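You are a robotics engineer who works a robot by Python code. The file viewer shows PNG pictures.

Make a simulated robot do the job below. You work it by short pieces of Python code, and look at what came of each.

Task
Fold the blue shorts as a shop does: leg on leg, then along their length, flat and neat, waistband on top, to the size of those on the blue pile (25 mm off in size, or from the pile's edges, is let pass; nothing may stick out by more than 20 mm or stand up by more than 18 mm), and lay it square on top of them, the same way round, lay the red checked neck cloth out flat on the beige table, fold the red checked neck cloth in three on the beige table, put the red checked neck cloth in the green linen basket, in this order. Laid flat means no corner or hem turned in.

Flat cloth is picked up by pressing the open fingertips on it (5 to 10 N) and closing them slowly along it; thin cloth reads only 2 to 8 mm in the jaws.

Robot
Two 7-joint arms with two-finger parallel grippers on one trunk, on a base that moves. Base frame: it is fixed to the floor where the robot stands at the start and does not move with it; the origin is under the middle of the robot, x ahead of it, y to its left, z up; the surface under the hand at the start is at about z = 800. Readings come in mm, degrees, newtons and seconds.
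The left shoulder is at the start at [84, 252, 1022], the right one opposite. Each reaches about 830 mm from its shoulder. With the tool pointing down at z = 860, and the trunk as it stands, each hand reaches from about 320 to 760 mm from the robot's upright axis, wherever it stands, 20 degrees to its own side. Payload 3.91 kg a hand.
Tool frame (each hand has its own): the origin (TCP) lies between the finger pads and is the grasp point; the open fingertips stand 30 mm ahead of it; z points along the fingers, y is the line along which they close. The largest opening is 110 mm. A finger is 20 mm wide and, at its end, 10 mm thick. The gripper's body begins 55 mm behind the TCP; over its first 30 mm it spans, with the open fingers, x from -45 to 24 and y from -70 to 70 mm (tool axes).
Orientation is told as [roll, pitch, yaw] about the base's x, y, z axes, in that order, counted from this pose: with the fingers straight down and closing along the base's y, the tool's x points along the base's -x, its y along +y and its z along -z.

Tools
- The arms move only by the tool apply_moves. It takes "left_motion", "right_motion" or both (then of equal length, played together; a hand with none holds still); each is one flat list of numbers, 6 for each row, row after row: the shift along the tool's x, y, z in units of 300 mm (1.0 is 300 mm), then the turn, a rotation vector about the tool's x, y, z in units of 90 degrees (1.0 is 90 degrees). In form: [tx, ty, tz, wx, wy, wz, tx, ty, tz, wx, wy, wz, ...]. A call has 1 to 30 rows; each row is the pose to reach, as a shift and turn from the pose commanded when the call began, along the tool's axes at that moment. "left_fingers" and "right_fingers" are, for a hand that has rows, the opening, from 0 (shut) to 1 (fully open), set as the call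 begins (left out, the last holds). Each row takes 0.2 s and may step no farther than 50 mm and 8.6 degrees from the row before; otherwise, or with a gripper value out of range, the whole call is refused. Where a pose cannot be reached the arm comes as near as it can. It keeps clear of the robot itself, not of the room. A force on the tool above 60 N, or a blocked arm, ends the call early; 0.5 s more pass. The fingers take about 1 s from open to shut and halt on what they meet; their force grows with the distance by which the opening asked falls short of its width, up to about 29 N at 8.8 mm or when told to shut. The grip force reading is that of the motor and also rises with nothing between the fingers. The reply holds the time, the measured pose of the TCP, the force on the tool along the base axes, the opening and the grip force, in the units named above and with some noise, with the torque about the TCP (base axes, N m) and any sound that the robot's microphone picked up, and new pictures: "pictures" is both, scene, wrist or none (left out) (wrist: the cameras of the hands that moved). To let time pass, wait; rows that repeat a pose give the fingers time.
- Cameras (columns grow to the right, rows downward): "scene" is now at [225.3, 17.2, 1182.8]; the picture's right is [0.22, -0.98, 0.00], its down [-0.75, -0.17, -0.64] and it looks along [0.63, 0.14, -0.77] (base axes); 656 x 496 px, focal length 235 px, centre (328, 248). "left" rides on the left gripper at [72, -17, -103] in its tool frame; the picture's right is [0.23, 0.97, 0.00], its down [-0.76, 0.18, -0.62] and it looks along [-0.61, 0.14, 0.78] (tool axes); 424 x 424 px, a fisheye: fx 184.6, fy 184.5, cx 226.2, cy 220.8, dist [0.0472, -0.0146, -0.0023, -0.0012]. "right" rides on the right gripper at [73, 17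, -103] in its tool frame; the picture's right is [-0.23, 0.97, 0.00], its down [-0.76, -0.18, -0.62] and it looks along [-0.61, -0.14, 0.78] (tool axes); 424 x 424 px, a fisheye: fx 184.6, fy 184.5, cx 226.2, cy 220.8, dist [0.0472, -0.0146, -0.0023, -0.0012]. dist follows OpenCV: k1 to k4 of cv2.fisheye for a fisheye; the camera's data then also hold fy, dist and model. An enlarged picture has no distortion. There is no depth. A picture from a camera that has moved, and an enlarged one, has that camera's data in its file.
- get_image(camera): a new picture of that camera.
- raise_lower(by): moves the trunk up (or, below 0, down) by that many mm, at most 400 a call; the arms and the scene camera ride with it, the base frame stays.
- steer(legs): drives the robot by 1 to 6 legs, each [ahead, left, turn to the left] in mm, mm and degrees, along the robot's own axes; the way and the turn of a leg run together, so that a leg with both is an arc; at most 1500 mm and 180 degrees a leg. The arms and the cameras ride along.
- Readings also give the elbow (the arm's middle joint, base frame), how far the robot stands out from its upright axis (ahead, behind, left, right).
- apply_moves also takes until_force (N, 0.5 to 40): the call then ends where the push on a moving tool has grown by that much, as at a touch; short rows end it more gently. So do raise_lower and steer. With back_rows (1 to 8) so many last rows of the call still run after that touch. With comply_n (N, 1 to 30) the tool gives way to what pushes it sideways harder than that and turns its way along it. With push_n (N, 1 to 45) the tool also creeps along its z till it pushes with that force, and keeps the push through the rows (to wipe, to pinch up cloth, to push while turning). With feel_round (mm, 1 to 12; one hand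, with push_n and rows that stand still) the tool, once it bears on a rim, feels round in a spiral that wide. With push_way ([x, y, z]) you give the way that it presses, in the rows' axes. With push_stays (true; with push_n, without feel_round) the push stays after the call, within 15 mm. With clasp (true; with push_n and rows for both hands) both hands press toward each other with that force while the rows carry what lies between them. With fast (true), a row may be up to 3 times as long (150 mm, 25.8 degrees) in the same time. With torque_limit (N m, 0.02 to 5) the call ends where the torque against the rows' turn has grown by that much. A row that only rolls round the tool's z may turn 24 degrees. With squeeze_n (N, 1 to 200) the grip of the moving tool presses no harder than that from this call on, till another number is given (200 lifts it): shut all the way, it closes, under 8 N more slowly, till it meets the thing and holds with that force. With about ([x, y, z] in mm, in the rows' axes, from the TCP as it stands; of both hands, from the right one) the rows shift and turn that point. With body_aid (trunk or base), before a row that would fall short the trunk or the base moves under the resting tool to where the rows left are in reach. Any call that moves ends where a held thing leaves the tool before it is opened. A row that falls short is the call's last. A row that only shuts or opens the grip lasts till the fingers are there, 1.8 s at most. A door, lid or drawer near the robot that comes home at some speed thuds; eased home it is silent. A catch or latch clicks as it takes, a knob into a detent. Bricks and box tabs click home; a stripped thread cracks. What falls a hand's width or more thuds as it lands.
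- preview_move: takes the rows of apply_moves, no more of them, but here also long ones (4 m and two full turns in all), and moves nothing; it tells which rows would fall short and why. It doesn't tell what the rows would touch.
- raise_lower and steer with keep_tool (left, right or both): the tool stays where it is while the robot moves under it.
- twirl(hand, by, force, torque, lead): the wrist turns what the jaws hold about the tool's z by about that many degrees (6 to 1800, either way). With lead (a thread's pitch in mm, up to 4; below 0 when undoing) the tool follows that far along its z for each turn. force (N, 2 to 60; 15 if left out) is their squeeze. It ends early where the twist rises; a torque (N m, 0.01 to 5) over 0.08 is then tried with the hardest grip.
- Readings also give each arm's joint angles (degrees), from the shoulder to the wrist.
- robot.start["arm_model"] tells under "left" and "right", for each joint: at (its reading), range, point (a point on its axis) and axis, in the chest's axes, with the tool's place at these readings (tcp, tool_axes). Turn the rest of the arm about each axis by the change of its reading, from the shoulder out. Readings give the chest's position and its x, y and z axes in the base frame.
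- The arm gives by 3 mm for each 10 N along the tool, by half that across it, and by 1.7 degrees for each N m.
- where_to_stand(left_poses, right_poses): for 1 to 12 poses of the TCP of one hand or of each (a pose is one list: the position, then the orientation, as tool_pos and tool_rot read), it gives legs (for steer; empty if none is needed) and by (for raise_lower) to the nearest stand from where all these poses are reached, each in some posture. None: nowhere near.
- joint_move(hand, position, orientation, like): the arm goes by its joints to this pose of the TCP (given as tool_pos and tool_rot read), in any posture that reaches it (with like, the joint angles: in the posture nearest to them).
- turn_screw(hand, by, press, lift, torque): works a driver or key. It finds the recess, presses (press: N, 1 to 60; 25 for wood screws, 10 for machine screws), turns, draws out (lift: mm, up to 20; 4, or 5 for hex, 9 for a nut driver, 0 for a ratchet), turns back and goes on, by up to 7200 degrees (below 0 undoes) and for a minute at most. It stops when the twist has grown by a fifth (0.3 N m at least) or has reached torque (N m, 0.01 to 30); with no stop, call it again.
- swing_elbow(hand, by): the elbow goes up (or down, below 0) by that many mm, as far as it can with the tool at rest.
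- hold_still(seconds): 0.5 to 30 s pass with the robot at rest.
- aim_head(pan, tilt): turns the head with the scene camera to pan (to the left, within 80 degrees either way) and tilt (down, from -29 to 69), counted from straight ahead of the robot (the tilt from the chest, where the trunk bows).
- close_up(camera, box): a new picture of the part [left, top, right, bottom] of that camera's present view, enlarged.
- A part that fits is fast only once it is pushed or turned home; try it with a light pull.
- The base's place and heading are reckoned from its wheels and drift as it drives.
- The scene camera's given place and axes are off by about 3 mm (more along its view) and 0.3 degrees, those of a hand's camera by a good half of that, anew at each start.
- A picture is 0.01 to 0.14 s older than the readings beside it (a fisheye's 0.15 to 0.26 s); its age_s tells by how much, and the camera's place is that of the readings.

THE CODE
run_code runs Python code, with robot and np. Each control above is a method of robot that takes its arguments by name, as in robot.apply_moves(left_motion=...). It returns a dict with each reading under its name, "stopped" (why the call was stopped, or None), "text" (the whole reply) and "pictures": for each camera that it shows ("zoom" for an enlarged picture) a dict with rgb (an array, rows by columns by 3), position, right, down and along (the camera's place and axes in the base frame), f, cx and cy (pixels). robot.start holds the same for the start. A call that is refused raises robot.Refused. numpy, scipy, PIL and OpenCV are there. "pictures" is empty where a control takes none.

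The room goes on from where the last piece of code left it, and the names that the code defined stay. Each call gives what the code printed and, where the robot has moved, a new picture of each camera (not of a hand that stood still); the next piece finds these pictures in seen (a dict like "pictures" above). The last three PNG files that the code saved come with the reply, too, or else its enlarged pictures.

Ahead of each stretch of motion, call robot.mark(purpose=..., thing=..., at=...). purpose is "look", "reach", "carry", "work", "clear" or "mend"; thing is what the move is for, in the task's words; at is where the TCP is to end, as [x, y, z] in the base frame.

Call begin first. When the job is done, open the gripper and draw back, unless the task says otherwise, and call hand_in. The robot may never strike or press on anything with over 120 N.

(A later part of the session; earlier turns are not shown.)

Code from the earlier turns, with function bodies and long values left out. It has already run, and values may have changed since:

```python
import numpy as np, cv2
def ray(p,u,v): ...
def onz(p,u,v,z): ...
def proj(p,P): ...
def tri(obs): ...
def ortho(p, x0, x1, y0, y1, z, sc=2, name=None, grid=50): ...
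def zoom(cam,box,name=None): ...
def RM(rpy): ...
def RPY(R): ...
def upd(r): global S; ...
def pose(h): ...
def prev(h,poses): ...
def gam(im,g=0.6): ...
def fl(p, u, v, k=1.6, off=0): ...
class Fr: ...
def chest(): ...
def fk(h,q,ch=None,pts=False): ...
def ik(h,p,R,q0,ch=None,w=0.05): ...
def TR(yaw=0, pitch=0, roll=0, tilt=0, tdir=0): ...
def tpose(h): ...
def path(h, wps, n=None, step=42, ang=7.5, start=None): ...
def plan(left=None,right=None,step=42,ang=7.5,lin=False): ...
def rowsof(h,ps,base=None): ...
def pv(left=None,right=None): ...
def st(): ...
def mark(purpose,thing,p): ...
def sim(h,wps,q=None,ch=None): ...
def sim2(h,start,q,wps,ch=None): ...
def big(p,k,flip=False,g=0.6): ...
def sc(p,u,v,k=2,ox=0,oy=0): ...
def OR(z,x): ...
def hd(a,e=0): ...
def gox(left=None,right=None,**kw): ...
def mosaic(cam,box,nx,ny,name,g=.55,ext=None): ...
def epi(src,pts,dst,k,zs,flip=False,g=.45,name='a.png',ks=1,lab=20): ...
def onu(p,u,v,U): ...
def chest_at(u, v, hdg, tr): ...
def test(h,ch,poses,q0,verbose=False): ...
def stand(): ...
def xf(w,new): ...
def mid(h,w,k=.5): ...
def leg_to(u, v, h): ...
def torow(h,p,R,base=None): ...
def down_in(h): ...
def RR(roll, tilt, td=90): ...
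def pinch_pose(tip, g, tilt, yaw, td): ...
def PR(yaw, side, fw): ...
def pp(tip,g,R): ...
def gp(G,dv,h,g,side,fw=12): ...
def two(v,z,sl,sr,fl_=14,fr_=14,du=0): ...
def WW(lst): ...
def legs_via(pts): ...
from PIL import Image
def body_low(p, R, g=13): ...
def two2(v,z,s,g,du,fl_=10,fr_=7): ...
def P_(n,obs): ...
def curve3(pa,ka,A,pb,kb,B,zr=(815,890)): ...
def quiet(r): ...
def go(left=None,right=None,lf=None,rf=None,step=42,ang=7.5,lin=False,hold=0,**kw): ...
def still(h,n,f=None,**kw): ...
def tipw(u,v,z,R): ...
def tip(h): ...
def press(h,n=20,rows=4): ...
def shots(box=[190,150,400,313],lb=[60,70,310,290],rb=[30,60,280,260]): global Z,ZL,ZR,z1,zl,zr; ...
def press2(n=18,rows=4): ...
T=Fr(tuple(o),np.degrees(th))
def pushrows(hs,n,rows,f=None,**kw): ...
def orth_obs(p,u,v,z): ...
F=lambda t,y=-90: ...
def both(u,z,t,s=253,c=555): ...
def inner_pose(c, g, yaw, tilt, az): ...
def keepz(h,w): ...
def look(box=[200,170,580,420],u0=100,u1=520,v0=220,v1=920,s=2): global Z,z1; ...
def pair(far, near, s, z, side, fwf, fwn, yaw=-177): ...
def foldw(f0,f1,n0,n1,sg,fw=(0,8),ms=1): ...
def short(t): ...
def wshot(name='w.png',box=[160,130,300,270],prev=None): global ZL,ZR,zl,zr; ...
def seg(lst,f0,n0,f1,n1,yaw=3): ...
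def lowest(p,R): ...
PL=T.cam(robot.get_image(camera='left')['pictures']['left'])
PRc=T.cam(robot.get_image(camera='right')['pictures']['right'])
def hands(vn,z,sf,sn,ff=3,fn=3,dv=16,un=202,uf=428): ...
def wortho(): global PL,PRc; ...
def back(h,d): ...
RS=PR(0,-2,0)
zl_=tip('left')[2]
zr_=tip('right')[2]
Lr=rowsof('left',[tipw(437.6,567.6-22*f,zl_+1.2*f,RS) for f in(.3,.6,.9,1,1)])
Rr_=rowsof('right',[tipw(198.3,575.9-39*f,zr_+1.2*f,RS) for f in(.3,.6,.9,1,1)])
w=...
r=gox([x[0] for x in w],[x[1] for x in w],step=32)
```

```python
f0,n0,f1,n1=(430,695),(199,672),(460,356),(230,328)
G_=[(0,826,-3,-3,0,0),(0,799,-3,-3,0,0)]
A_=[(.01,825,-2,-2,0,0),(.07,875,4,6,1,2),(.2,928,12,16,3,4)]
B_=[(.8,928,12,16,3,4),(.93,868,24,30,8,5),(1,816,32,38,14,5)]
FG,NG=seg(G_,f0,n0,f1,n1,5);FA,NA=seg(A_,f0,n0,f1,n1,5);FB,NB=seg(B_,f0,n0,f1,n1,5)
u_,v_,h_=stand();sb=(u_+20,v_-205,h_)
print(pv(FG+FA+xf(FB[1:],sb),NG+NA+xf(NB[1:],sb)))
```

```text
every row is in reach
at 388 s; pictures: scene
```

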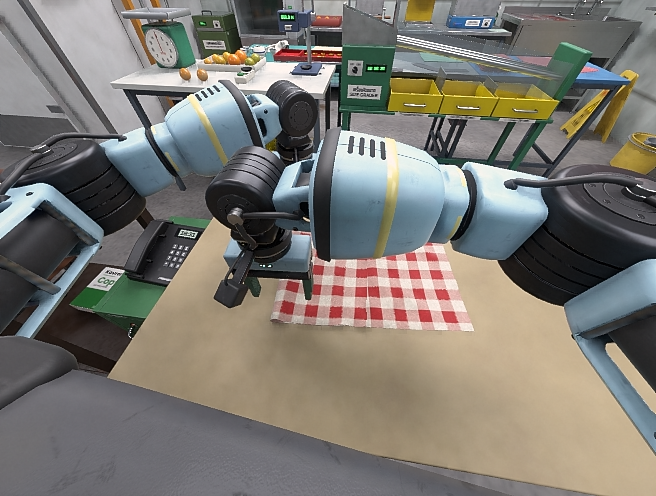

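```python
f0,n0=(430,696),(199,673)
FG,NG=seg([(0,826,-3,-3,0,0),(0,801,-3,-3,0,0)],f0,n0,f1,n1,5)
gox(FG,NG,lf=30,rf=30,step=18)
pushrows(['left','right'],7,4)
a=wshot(box=[150,120,310,280])
pushrows(['left','right'],7,5,f=0,squeeze_n=25)
wshot(prev=a,box=[150,120,310,280]);
```

```text
left [430.9 695.3 803.4] [-1.   0.3  7.1] gap 29.7 0.0
right [198.5 672.4 798.5] [0.3 0.6 6.1] gap 30.1 0.1
left [430.2 695.6 803.5] [-1.7  0.6  6.2] gap 2.4 29.0
right [199.6 672.6 799.8] [3.2 0.4 6.8] gap 2.4 29.2
at 393 s; pictures: scene, right, left, w.png
```

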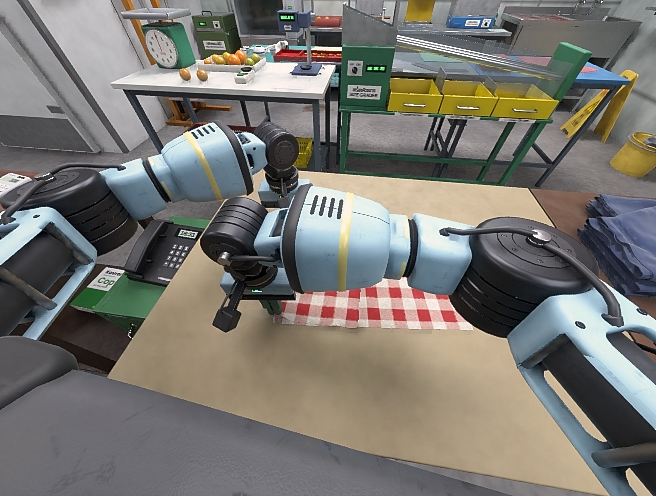

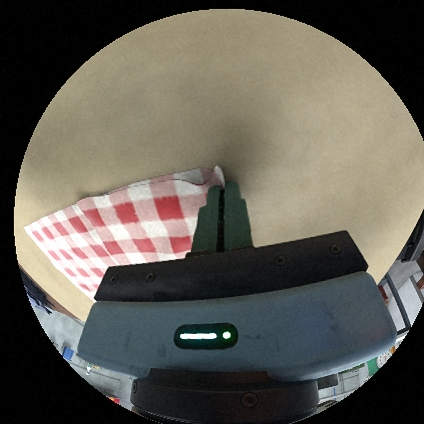

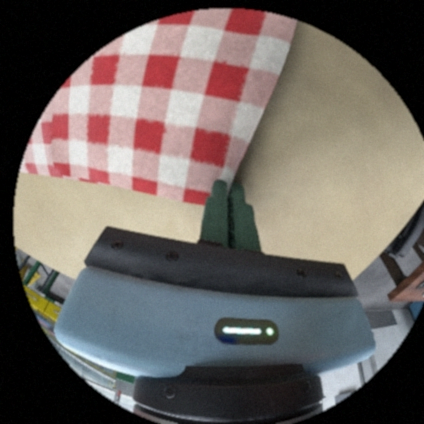

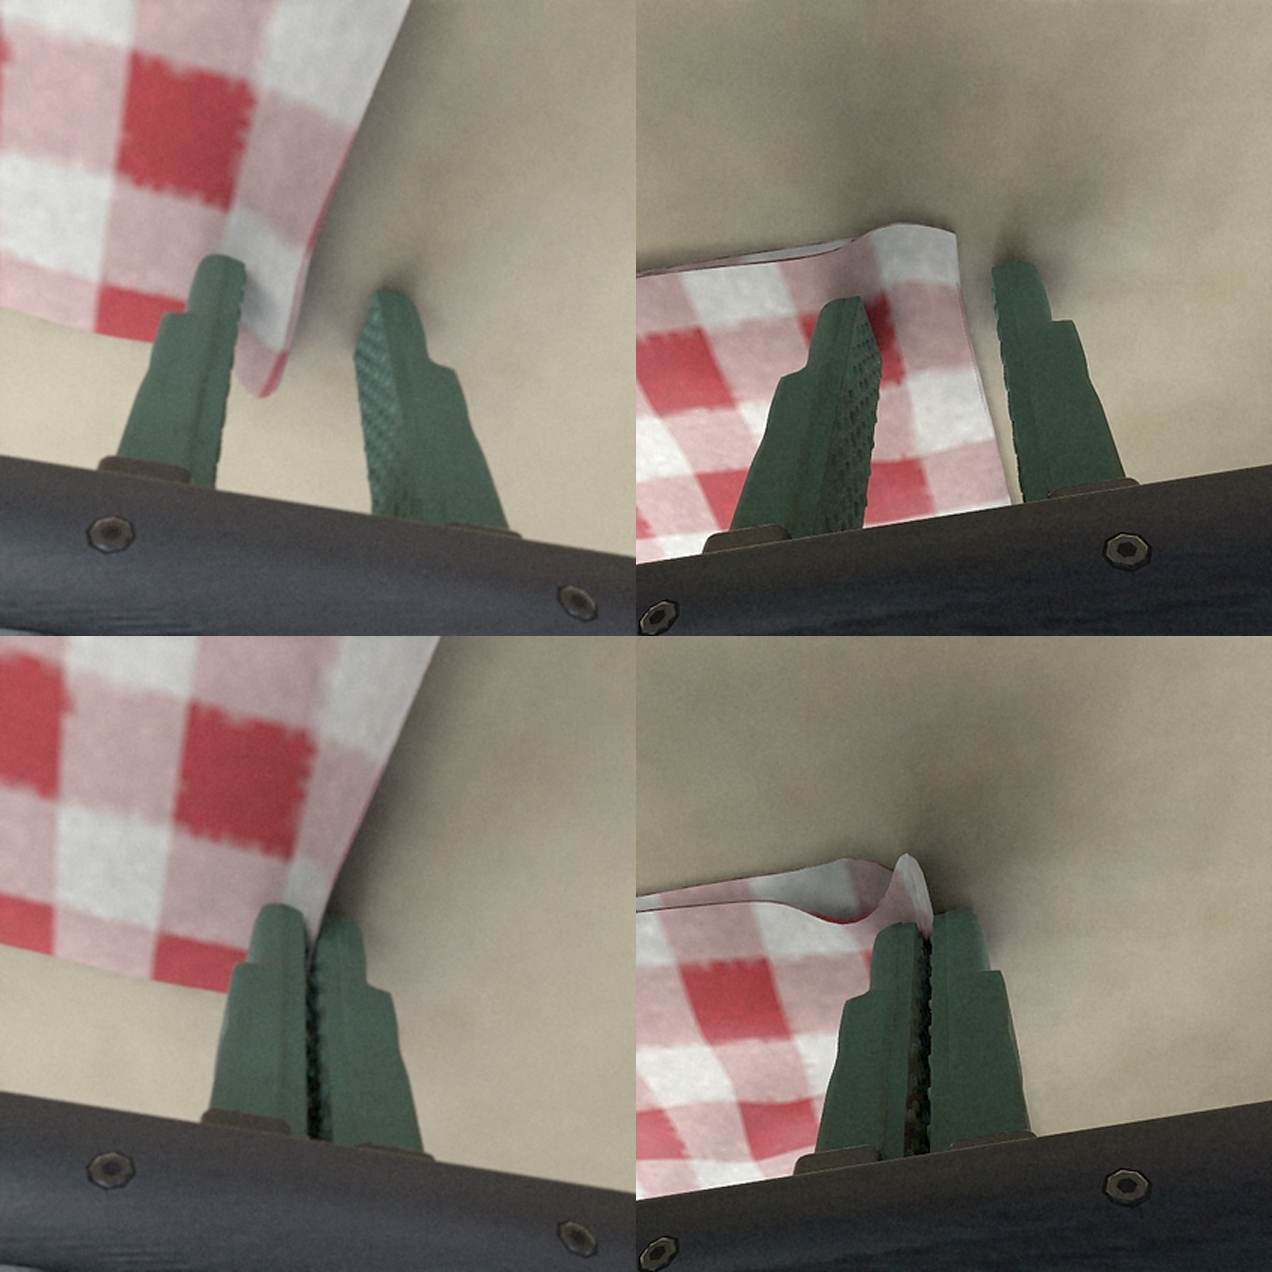

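```python
import inspect
print(st() if callable(st) else st)
print(tip('left'),tip('right'),stand())
```

```text
left [430.2 697.2 833.5] [-3.   0.2  5. ] F [-1.7  0.6  6.2] gap 2.4 29.0 q [111  31 -82  73  83 -88  51] elb [ 197.2  909.3 1027.8]
right [199.6 674.1 829.8] [-2.9  0.1  5.1] F [3.2 0.4 6.8] gap 2.4 29.2 q [114 -16 -93  78 -97  91 -96] elb [ 162.5  377.1 1033.9]
t 392.8 robot [-204.3  542.9] -5.1 trunk [-341.0, 174.0] stopped None
None
[430.2 695.6 803.5] [199.6 672.6 799.8] (np.float64(-204.2652451099939), np.float64(542.8655576332872), np.float64(-5.123183224315434))
at 393 s; pictures: none, as the robot has not moved
```

```python
look()
wshot()
```

```text
at 393 s; pictures: z1.png, o.png, w.png
```

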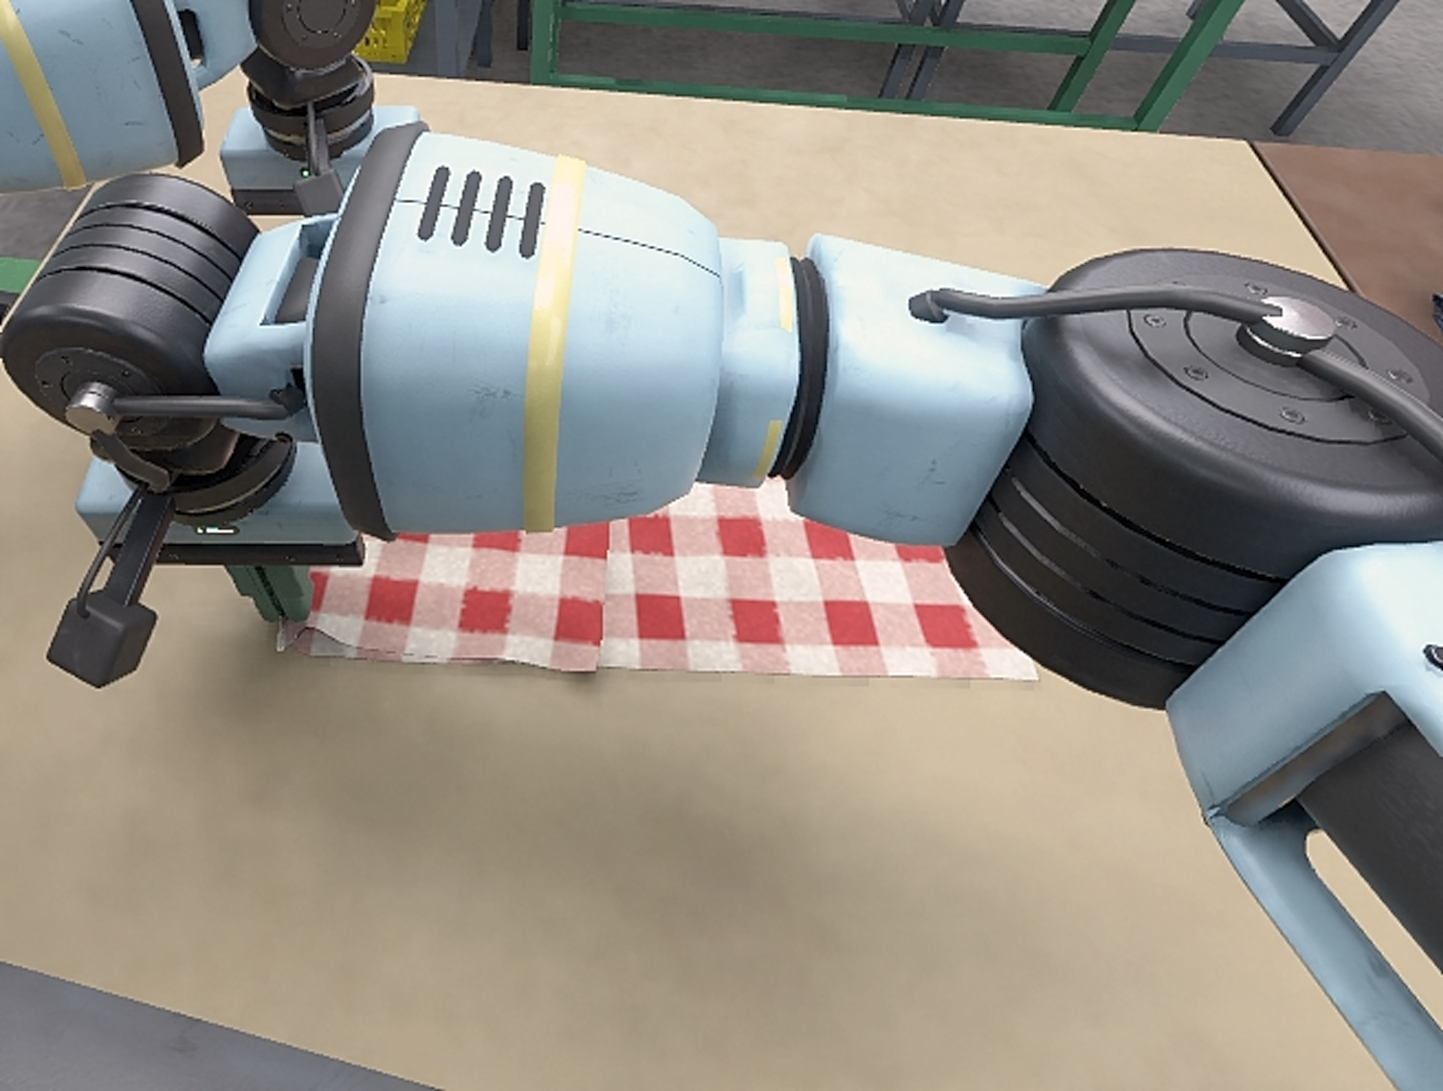

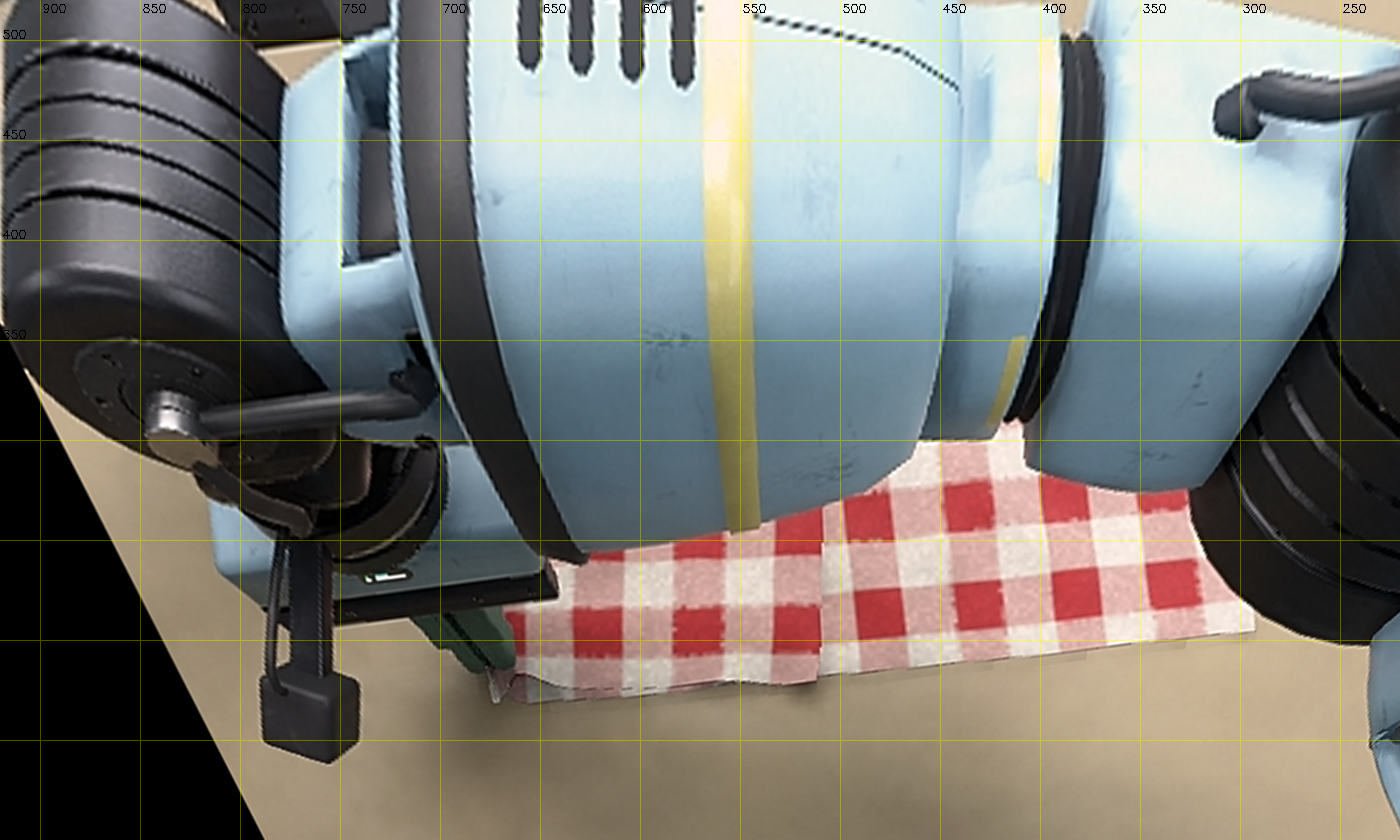

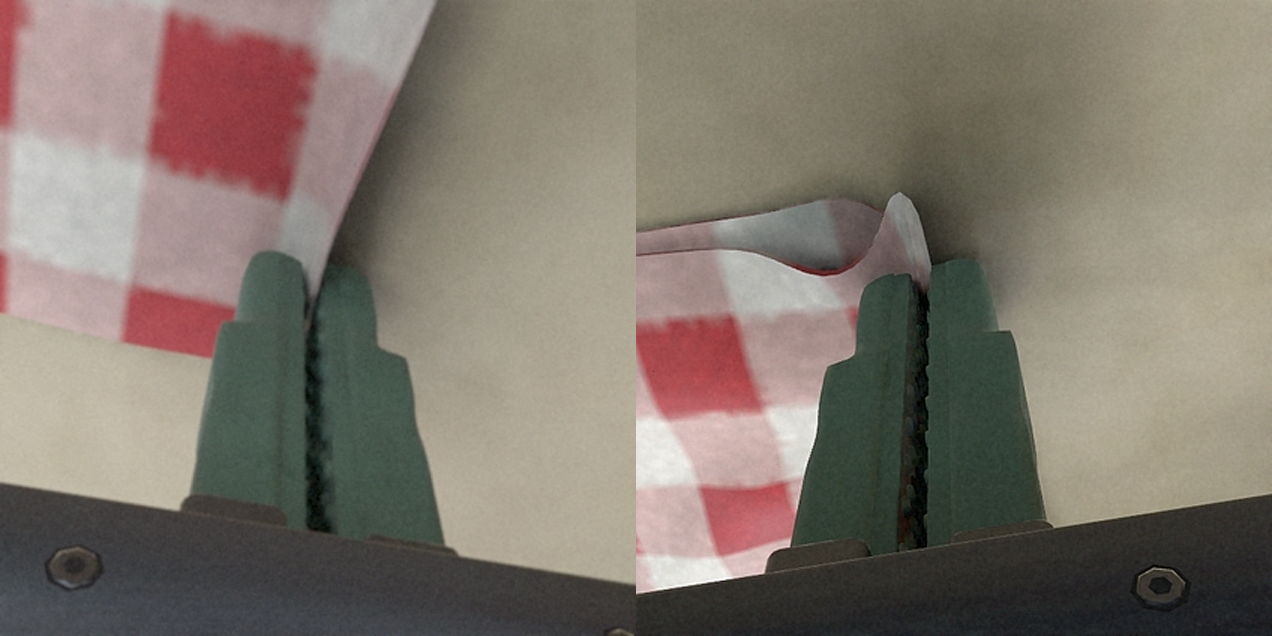

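```python
f1,n1=(460,346),(230,318)
FA,NA=seg(A_,f0,n0,f1,n1,5)
print(pv(FA,NA))
mark('work','red checked neck cloth',FA[-1][0])
r=gox(FA,NA,step=24)
st()
look();wshot()
```

```text
every row is in reach
left [434.4 619.6 959.6] [11.8 -3.9  4.6] F [-1.7 -0.4 -0.2] gap 2.4 29.5 q [ 125   14  -85   62   81 -105   57] elb [ 221.7  808.9 1105.1]
right [203.4 593.8 956.1] [15.5 -5.3  3.6] F [1.4 0.2 0.1] gap 2.4 28.7 q [119   8 -77 106 -94  87 -92] elb [ 175.4  241.5 1070.1]
t 394.6 robot [-204.4  542.8] -5.1 trunk [-341.0, 174.0] stopped None
at 395 s; pictures: scene, right, left, z1.png, o.png, w.png
```

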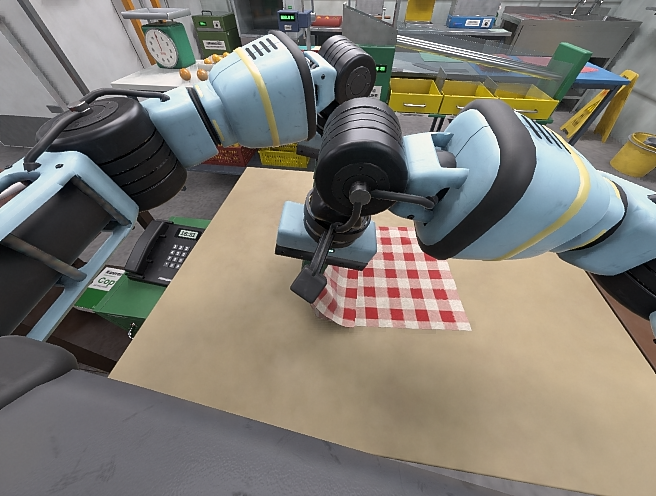

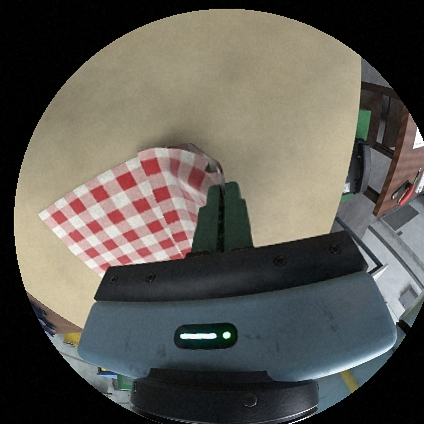

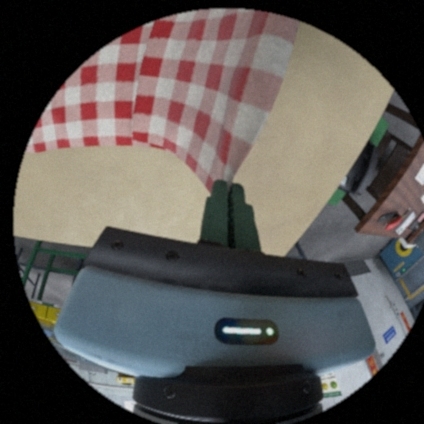

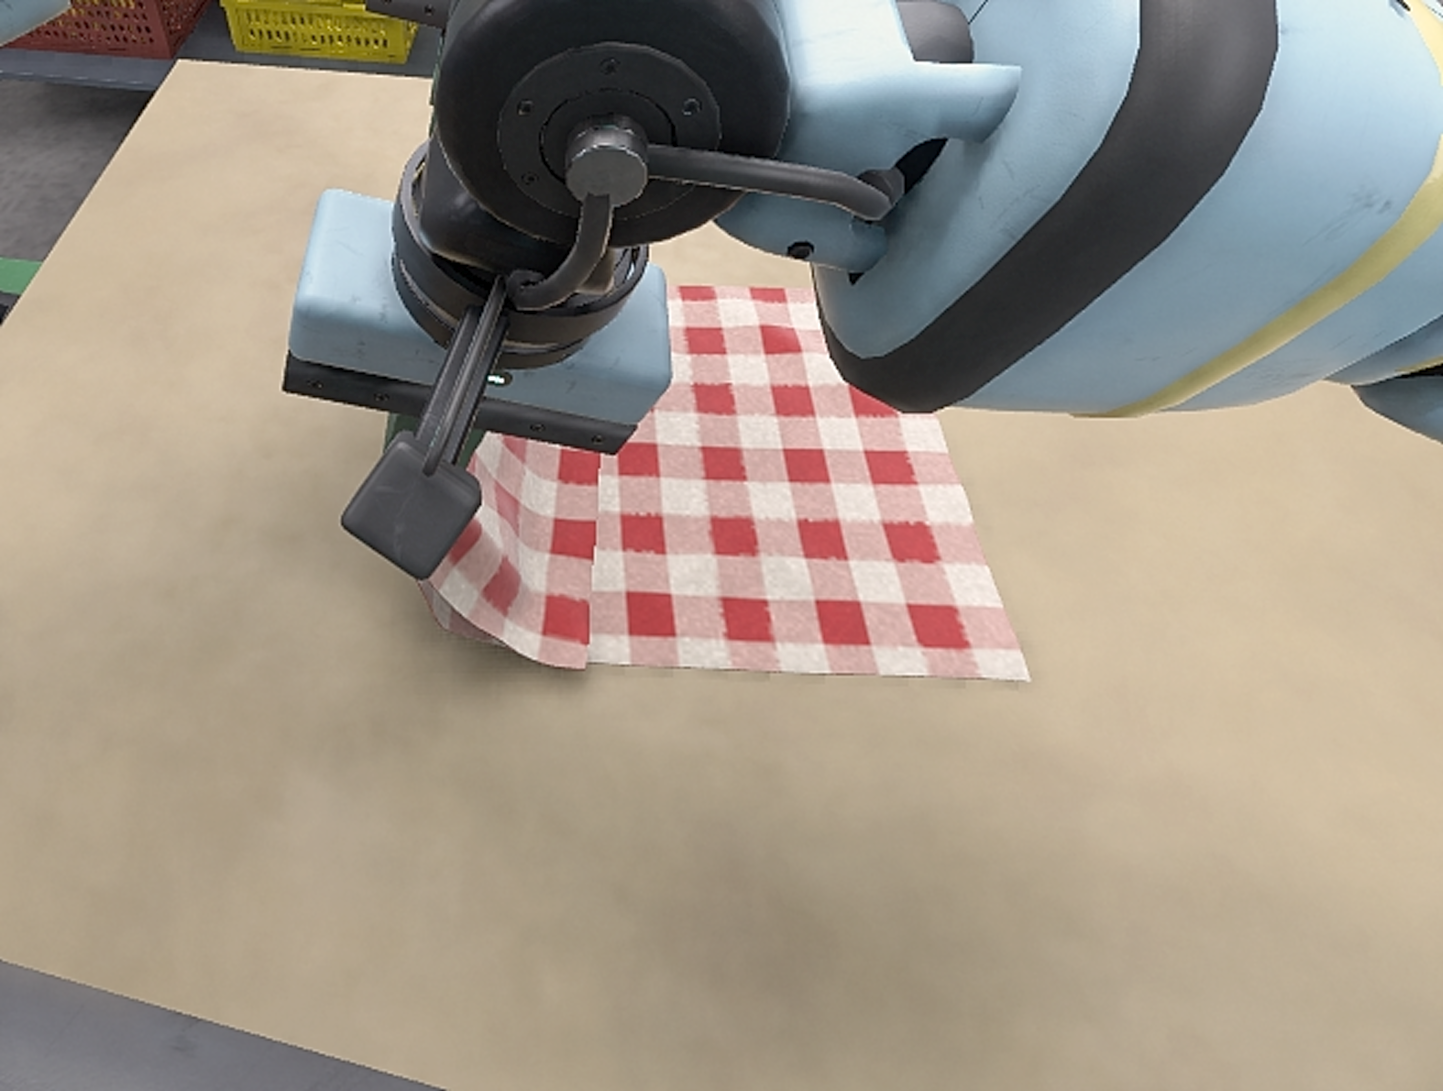

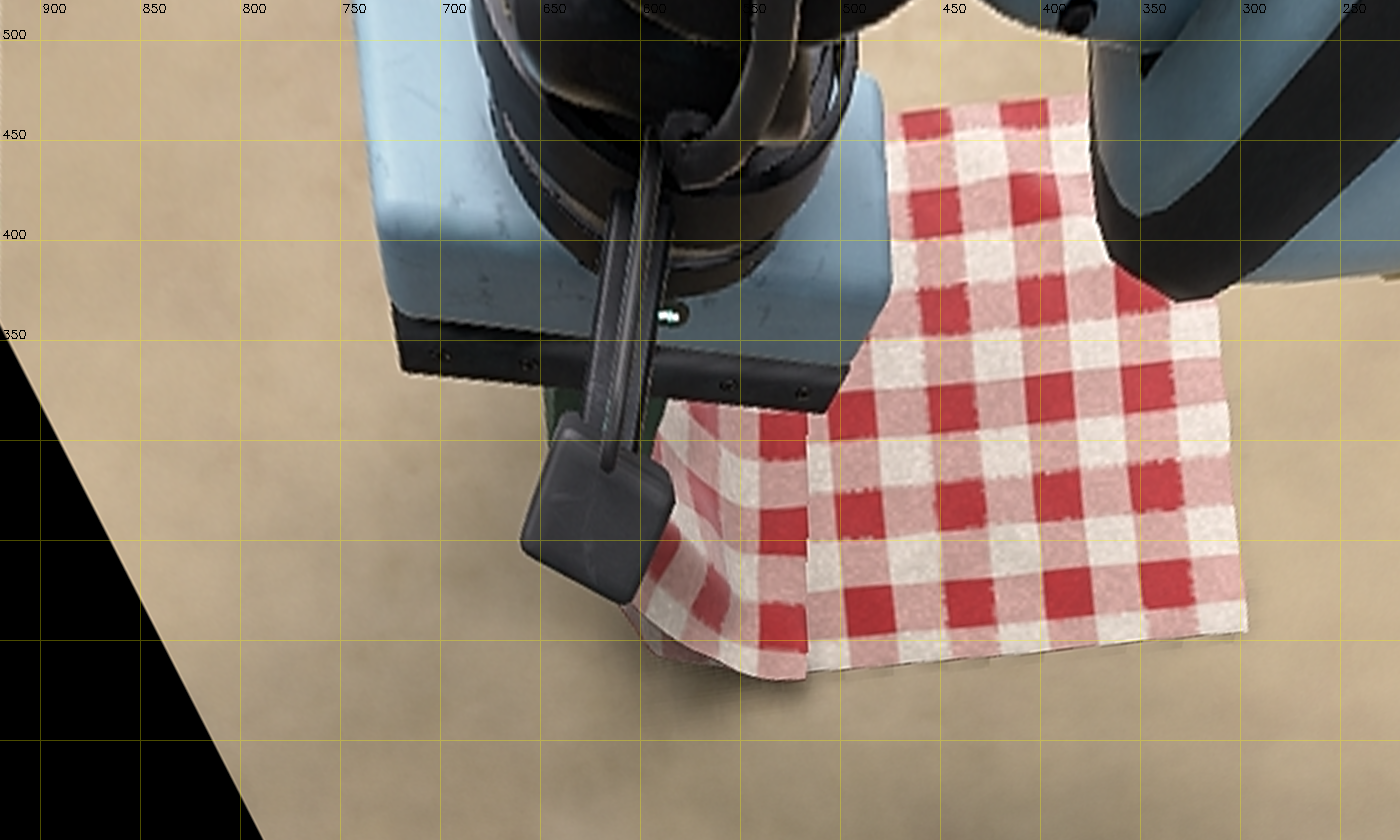

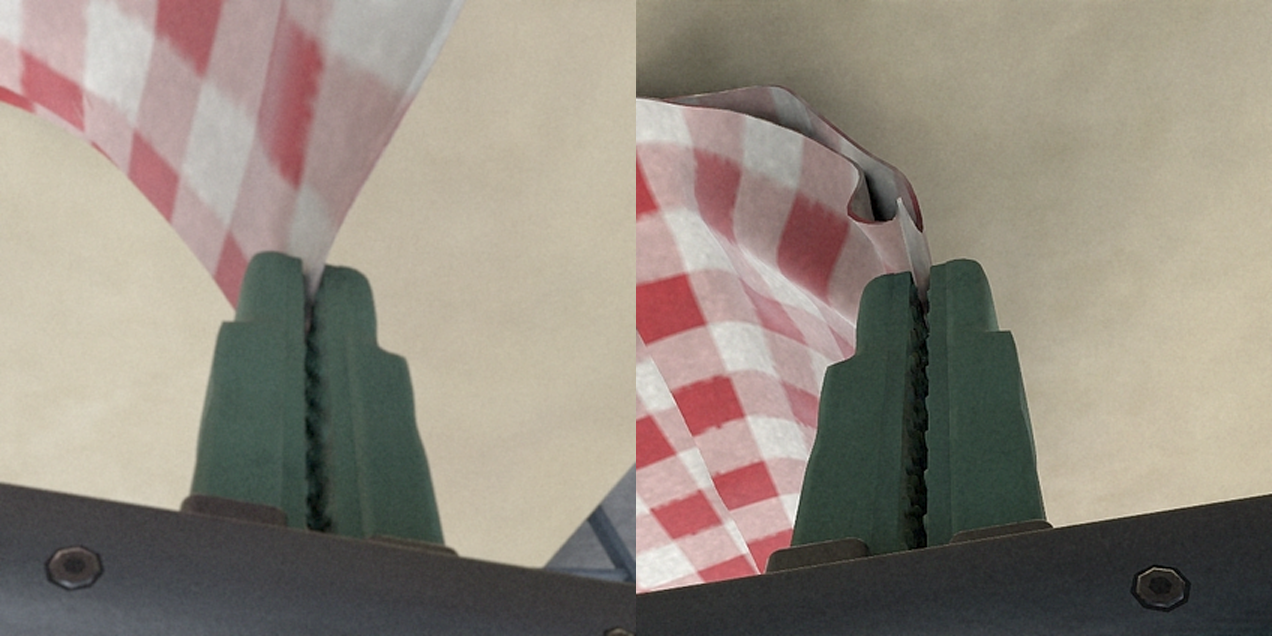

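```python
u_,v_,h_=stand()
sb=(u_+18,v_-203,-5)
mark('work','red checked neck cloth',np.array([222,390,958.]))
upd(robot.steer(legs=[leg_to(*sb)]))
st()
print(tip('left'),tip('right'))
look();wshot()
```

```text
left [453.9 420.  958.8] [11.8 -3.8  5. ] F [-1.6 -1.  -0.2] gap 2.4 28.9 q [ 125   14  -85   62   81 -105   57] elb [ 239.6  609.  1105. ]
right [223.6 392.3 955.4] [15.6 -5.2  4. ] F [ 1.3  0.1 -0.2] gap 2.4 28.6 q [119   8 -77 106 -94  87 -92] elb [ 196.8   40.9 1070.2]
t 397.0 robot [-191.   338.4] -4.6 trunk [-342.0, 172.0] stopped None
[455.3 426.3 929.5] [225.6 400.6 926.6]
at 398 s; pictures: scene, right, left, z1.png, o.png, w.png
```

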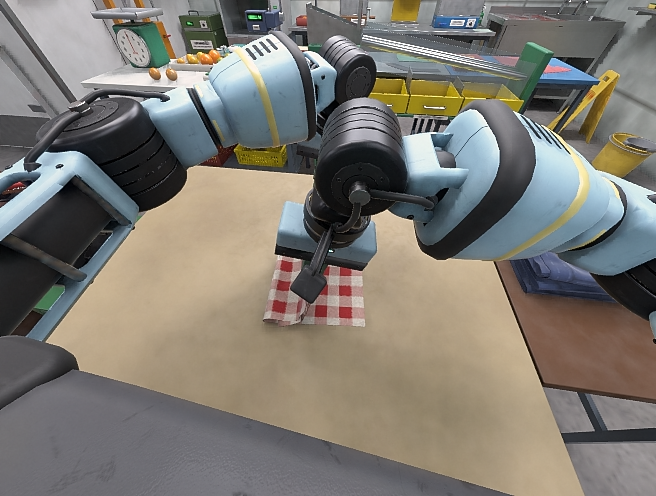

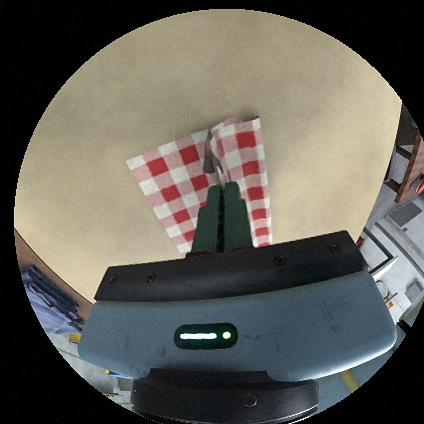

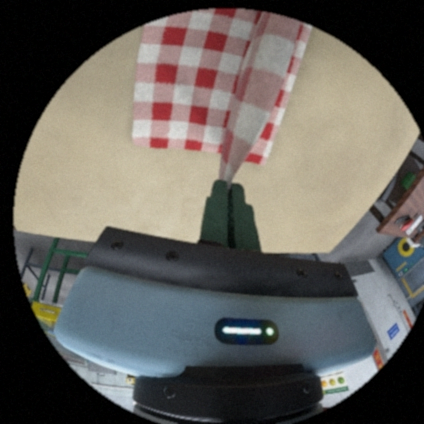

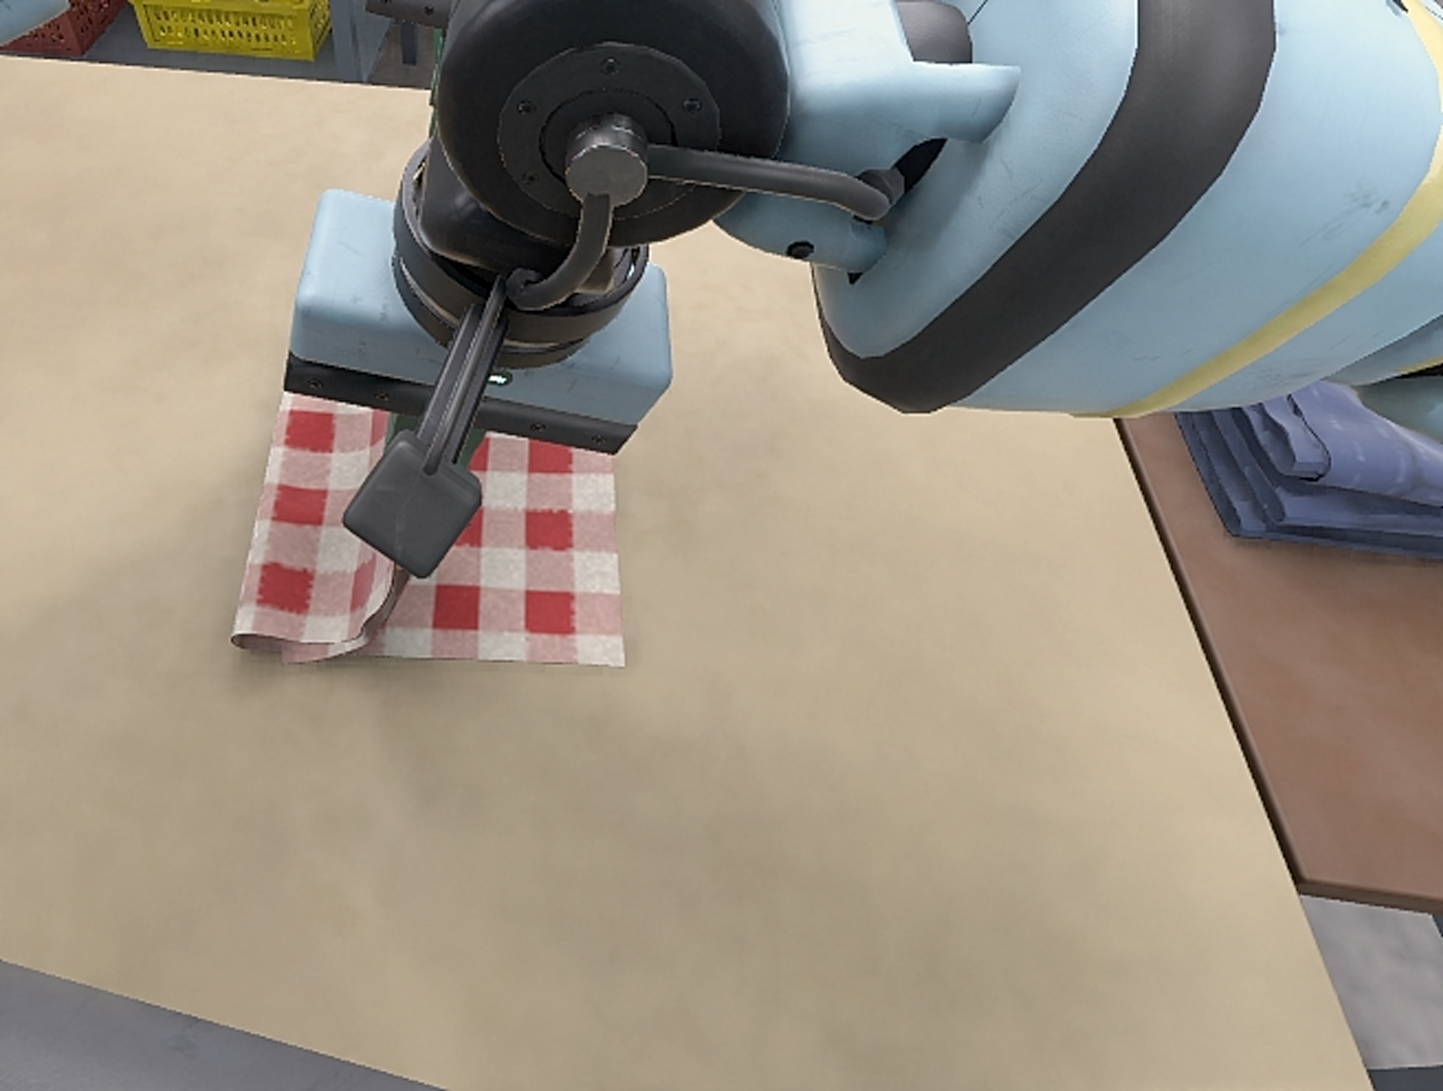

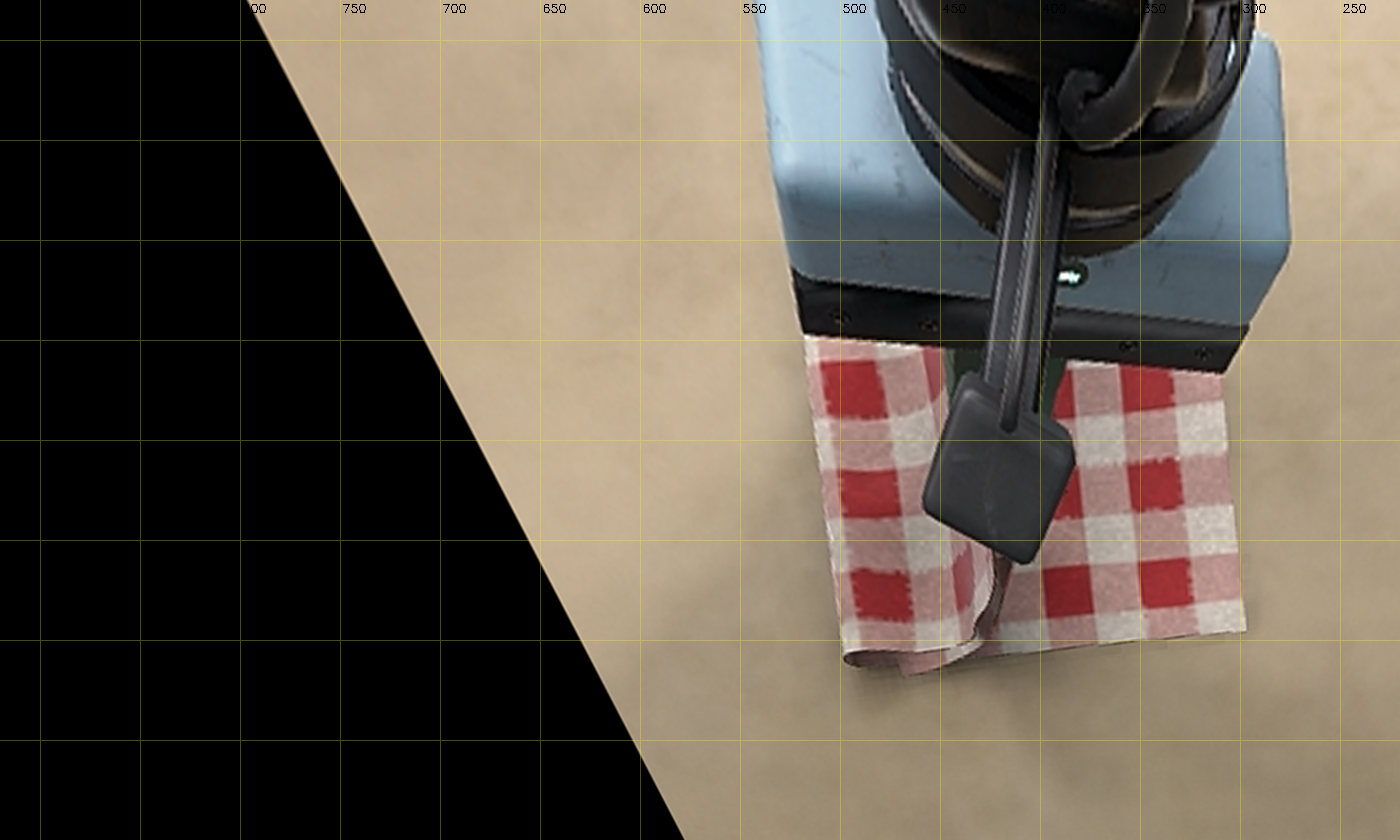

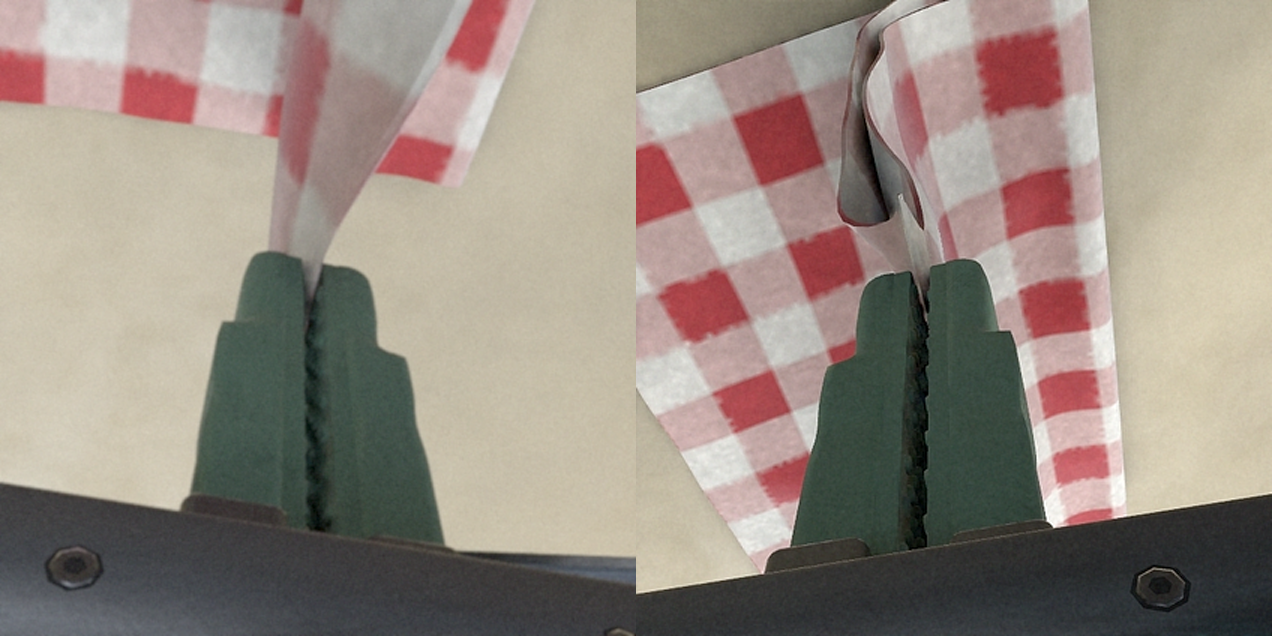

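```python
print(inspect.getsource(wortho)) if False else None
try:
    wortho()
except Exception as e: print(e)
```

```text
at 398 s; pictures: w.png
```

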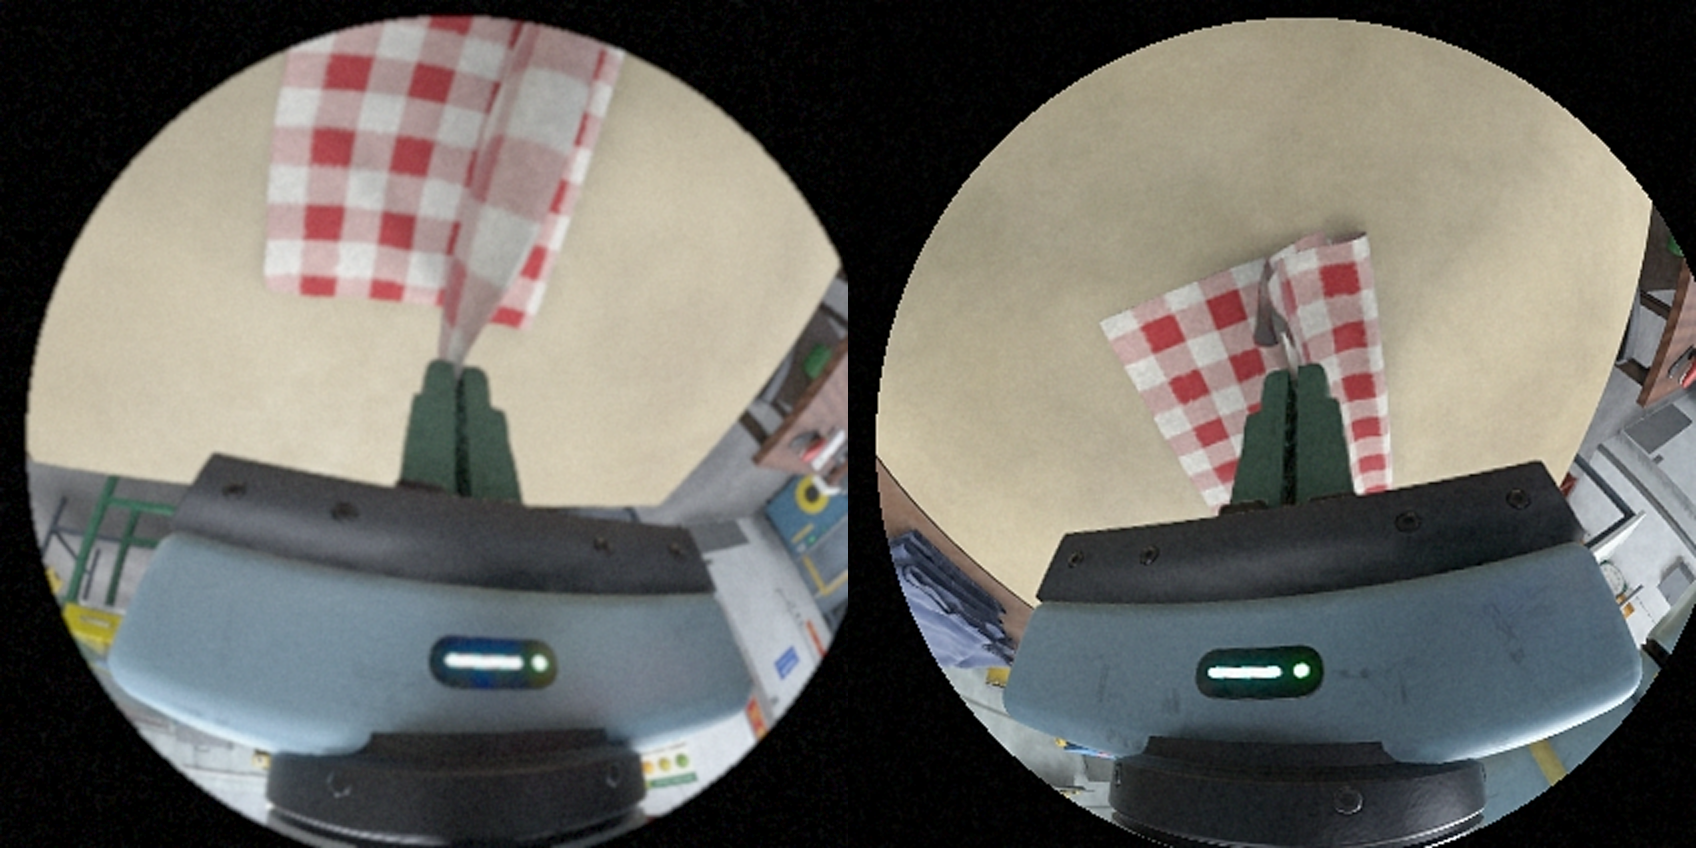

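```python
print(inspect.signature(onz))
pl=robot.get_image(camera='left')['pictures']['left']; pr=robot.get_image(camera='right')['pictures']['right']
def oz(p,x,y,z=801):
    return np.round(onz(p,x,y,z),1)
try:
    print('far right corner',oz(pl,265/2,291/2),'far fold',oz(pl,532/2,329/2,806))
    print('near right corner',oz(pr,(1100-848)/2,322/2),'near fold',oz(pr,(1367-848)/2,234/2,806))
except Exception as e: print(e)
```

```text
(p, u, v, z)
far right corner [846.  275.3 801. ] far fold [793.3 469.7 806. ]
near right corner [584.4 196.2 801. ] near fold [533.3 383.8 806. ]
at 398 s; pictures: none, as the robot has not moved
```

```python
def ot(p,x,y,z=801):
    return np.round(T.t(onz(p,x,y,z)),1)
print('far right corner',ot(pl,265/2,291/2),'far fold',ot(pl,532/2,329/2,806))
print('near right corner',ot(pr,(1100-848)/2,322/2),'near fold',ot(pr,(1367-848)/2,234/2,806))
```

```text
far right corner [484.5 325.2 801. ] far fold [469.3 526.  806. ]
near right corner [212.7 296.5 801. ] near fold [197.8 490.4 806. ]
at 398 s; pictures: none, as the robot has not moved
```

```python
f1,n1=(462,345),(231,319)
FB,NB=seg(B_,f0,n0,f1,n1,5)
print(pv(FB[1:],NB[1:]))
mark('work','red checked neck cloth',NB[-1][0])
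r=gox(FB[1:],NB[1:],step=16)
st();print(tip('left'),tip('right'))
look(box=[200,170,460,400],u0=120,u1=520,v0=220,v1=620,s=2.5);wshot(box=[130,100,320,280])
```

```text
every row is in reach
left [454.7 330.5 845.2] [ 31.6 -14.4  -3.1] F [-1.6 -1.3  0.5] gap 2.4 29.3 q [ 116  -10  -99   42   64 -100   58] elb [ 218.3  472.4 1047. ]
right [228.4 301.8 839.8] [37.3 -6.9  0.9] F [1.2 0.3 0.3] gap 2.4 28.7 q [  95   35  -77  120 -106   60 -108] elb [ 113.3 -104.1  956.9]
t 400.9 robot [-188.7  340.8] -4.7 trunk [-342.0, 172.0] stopped None
[461.9 345.8 820.5] [231.  320.1 816.1]
at 401 s; pictures: scene, right, left, z1.png, o.png, w.png
```

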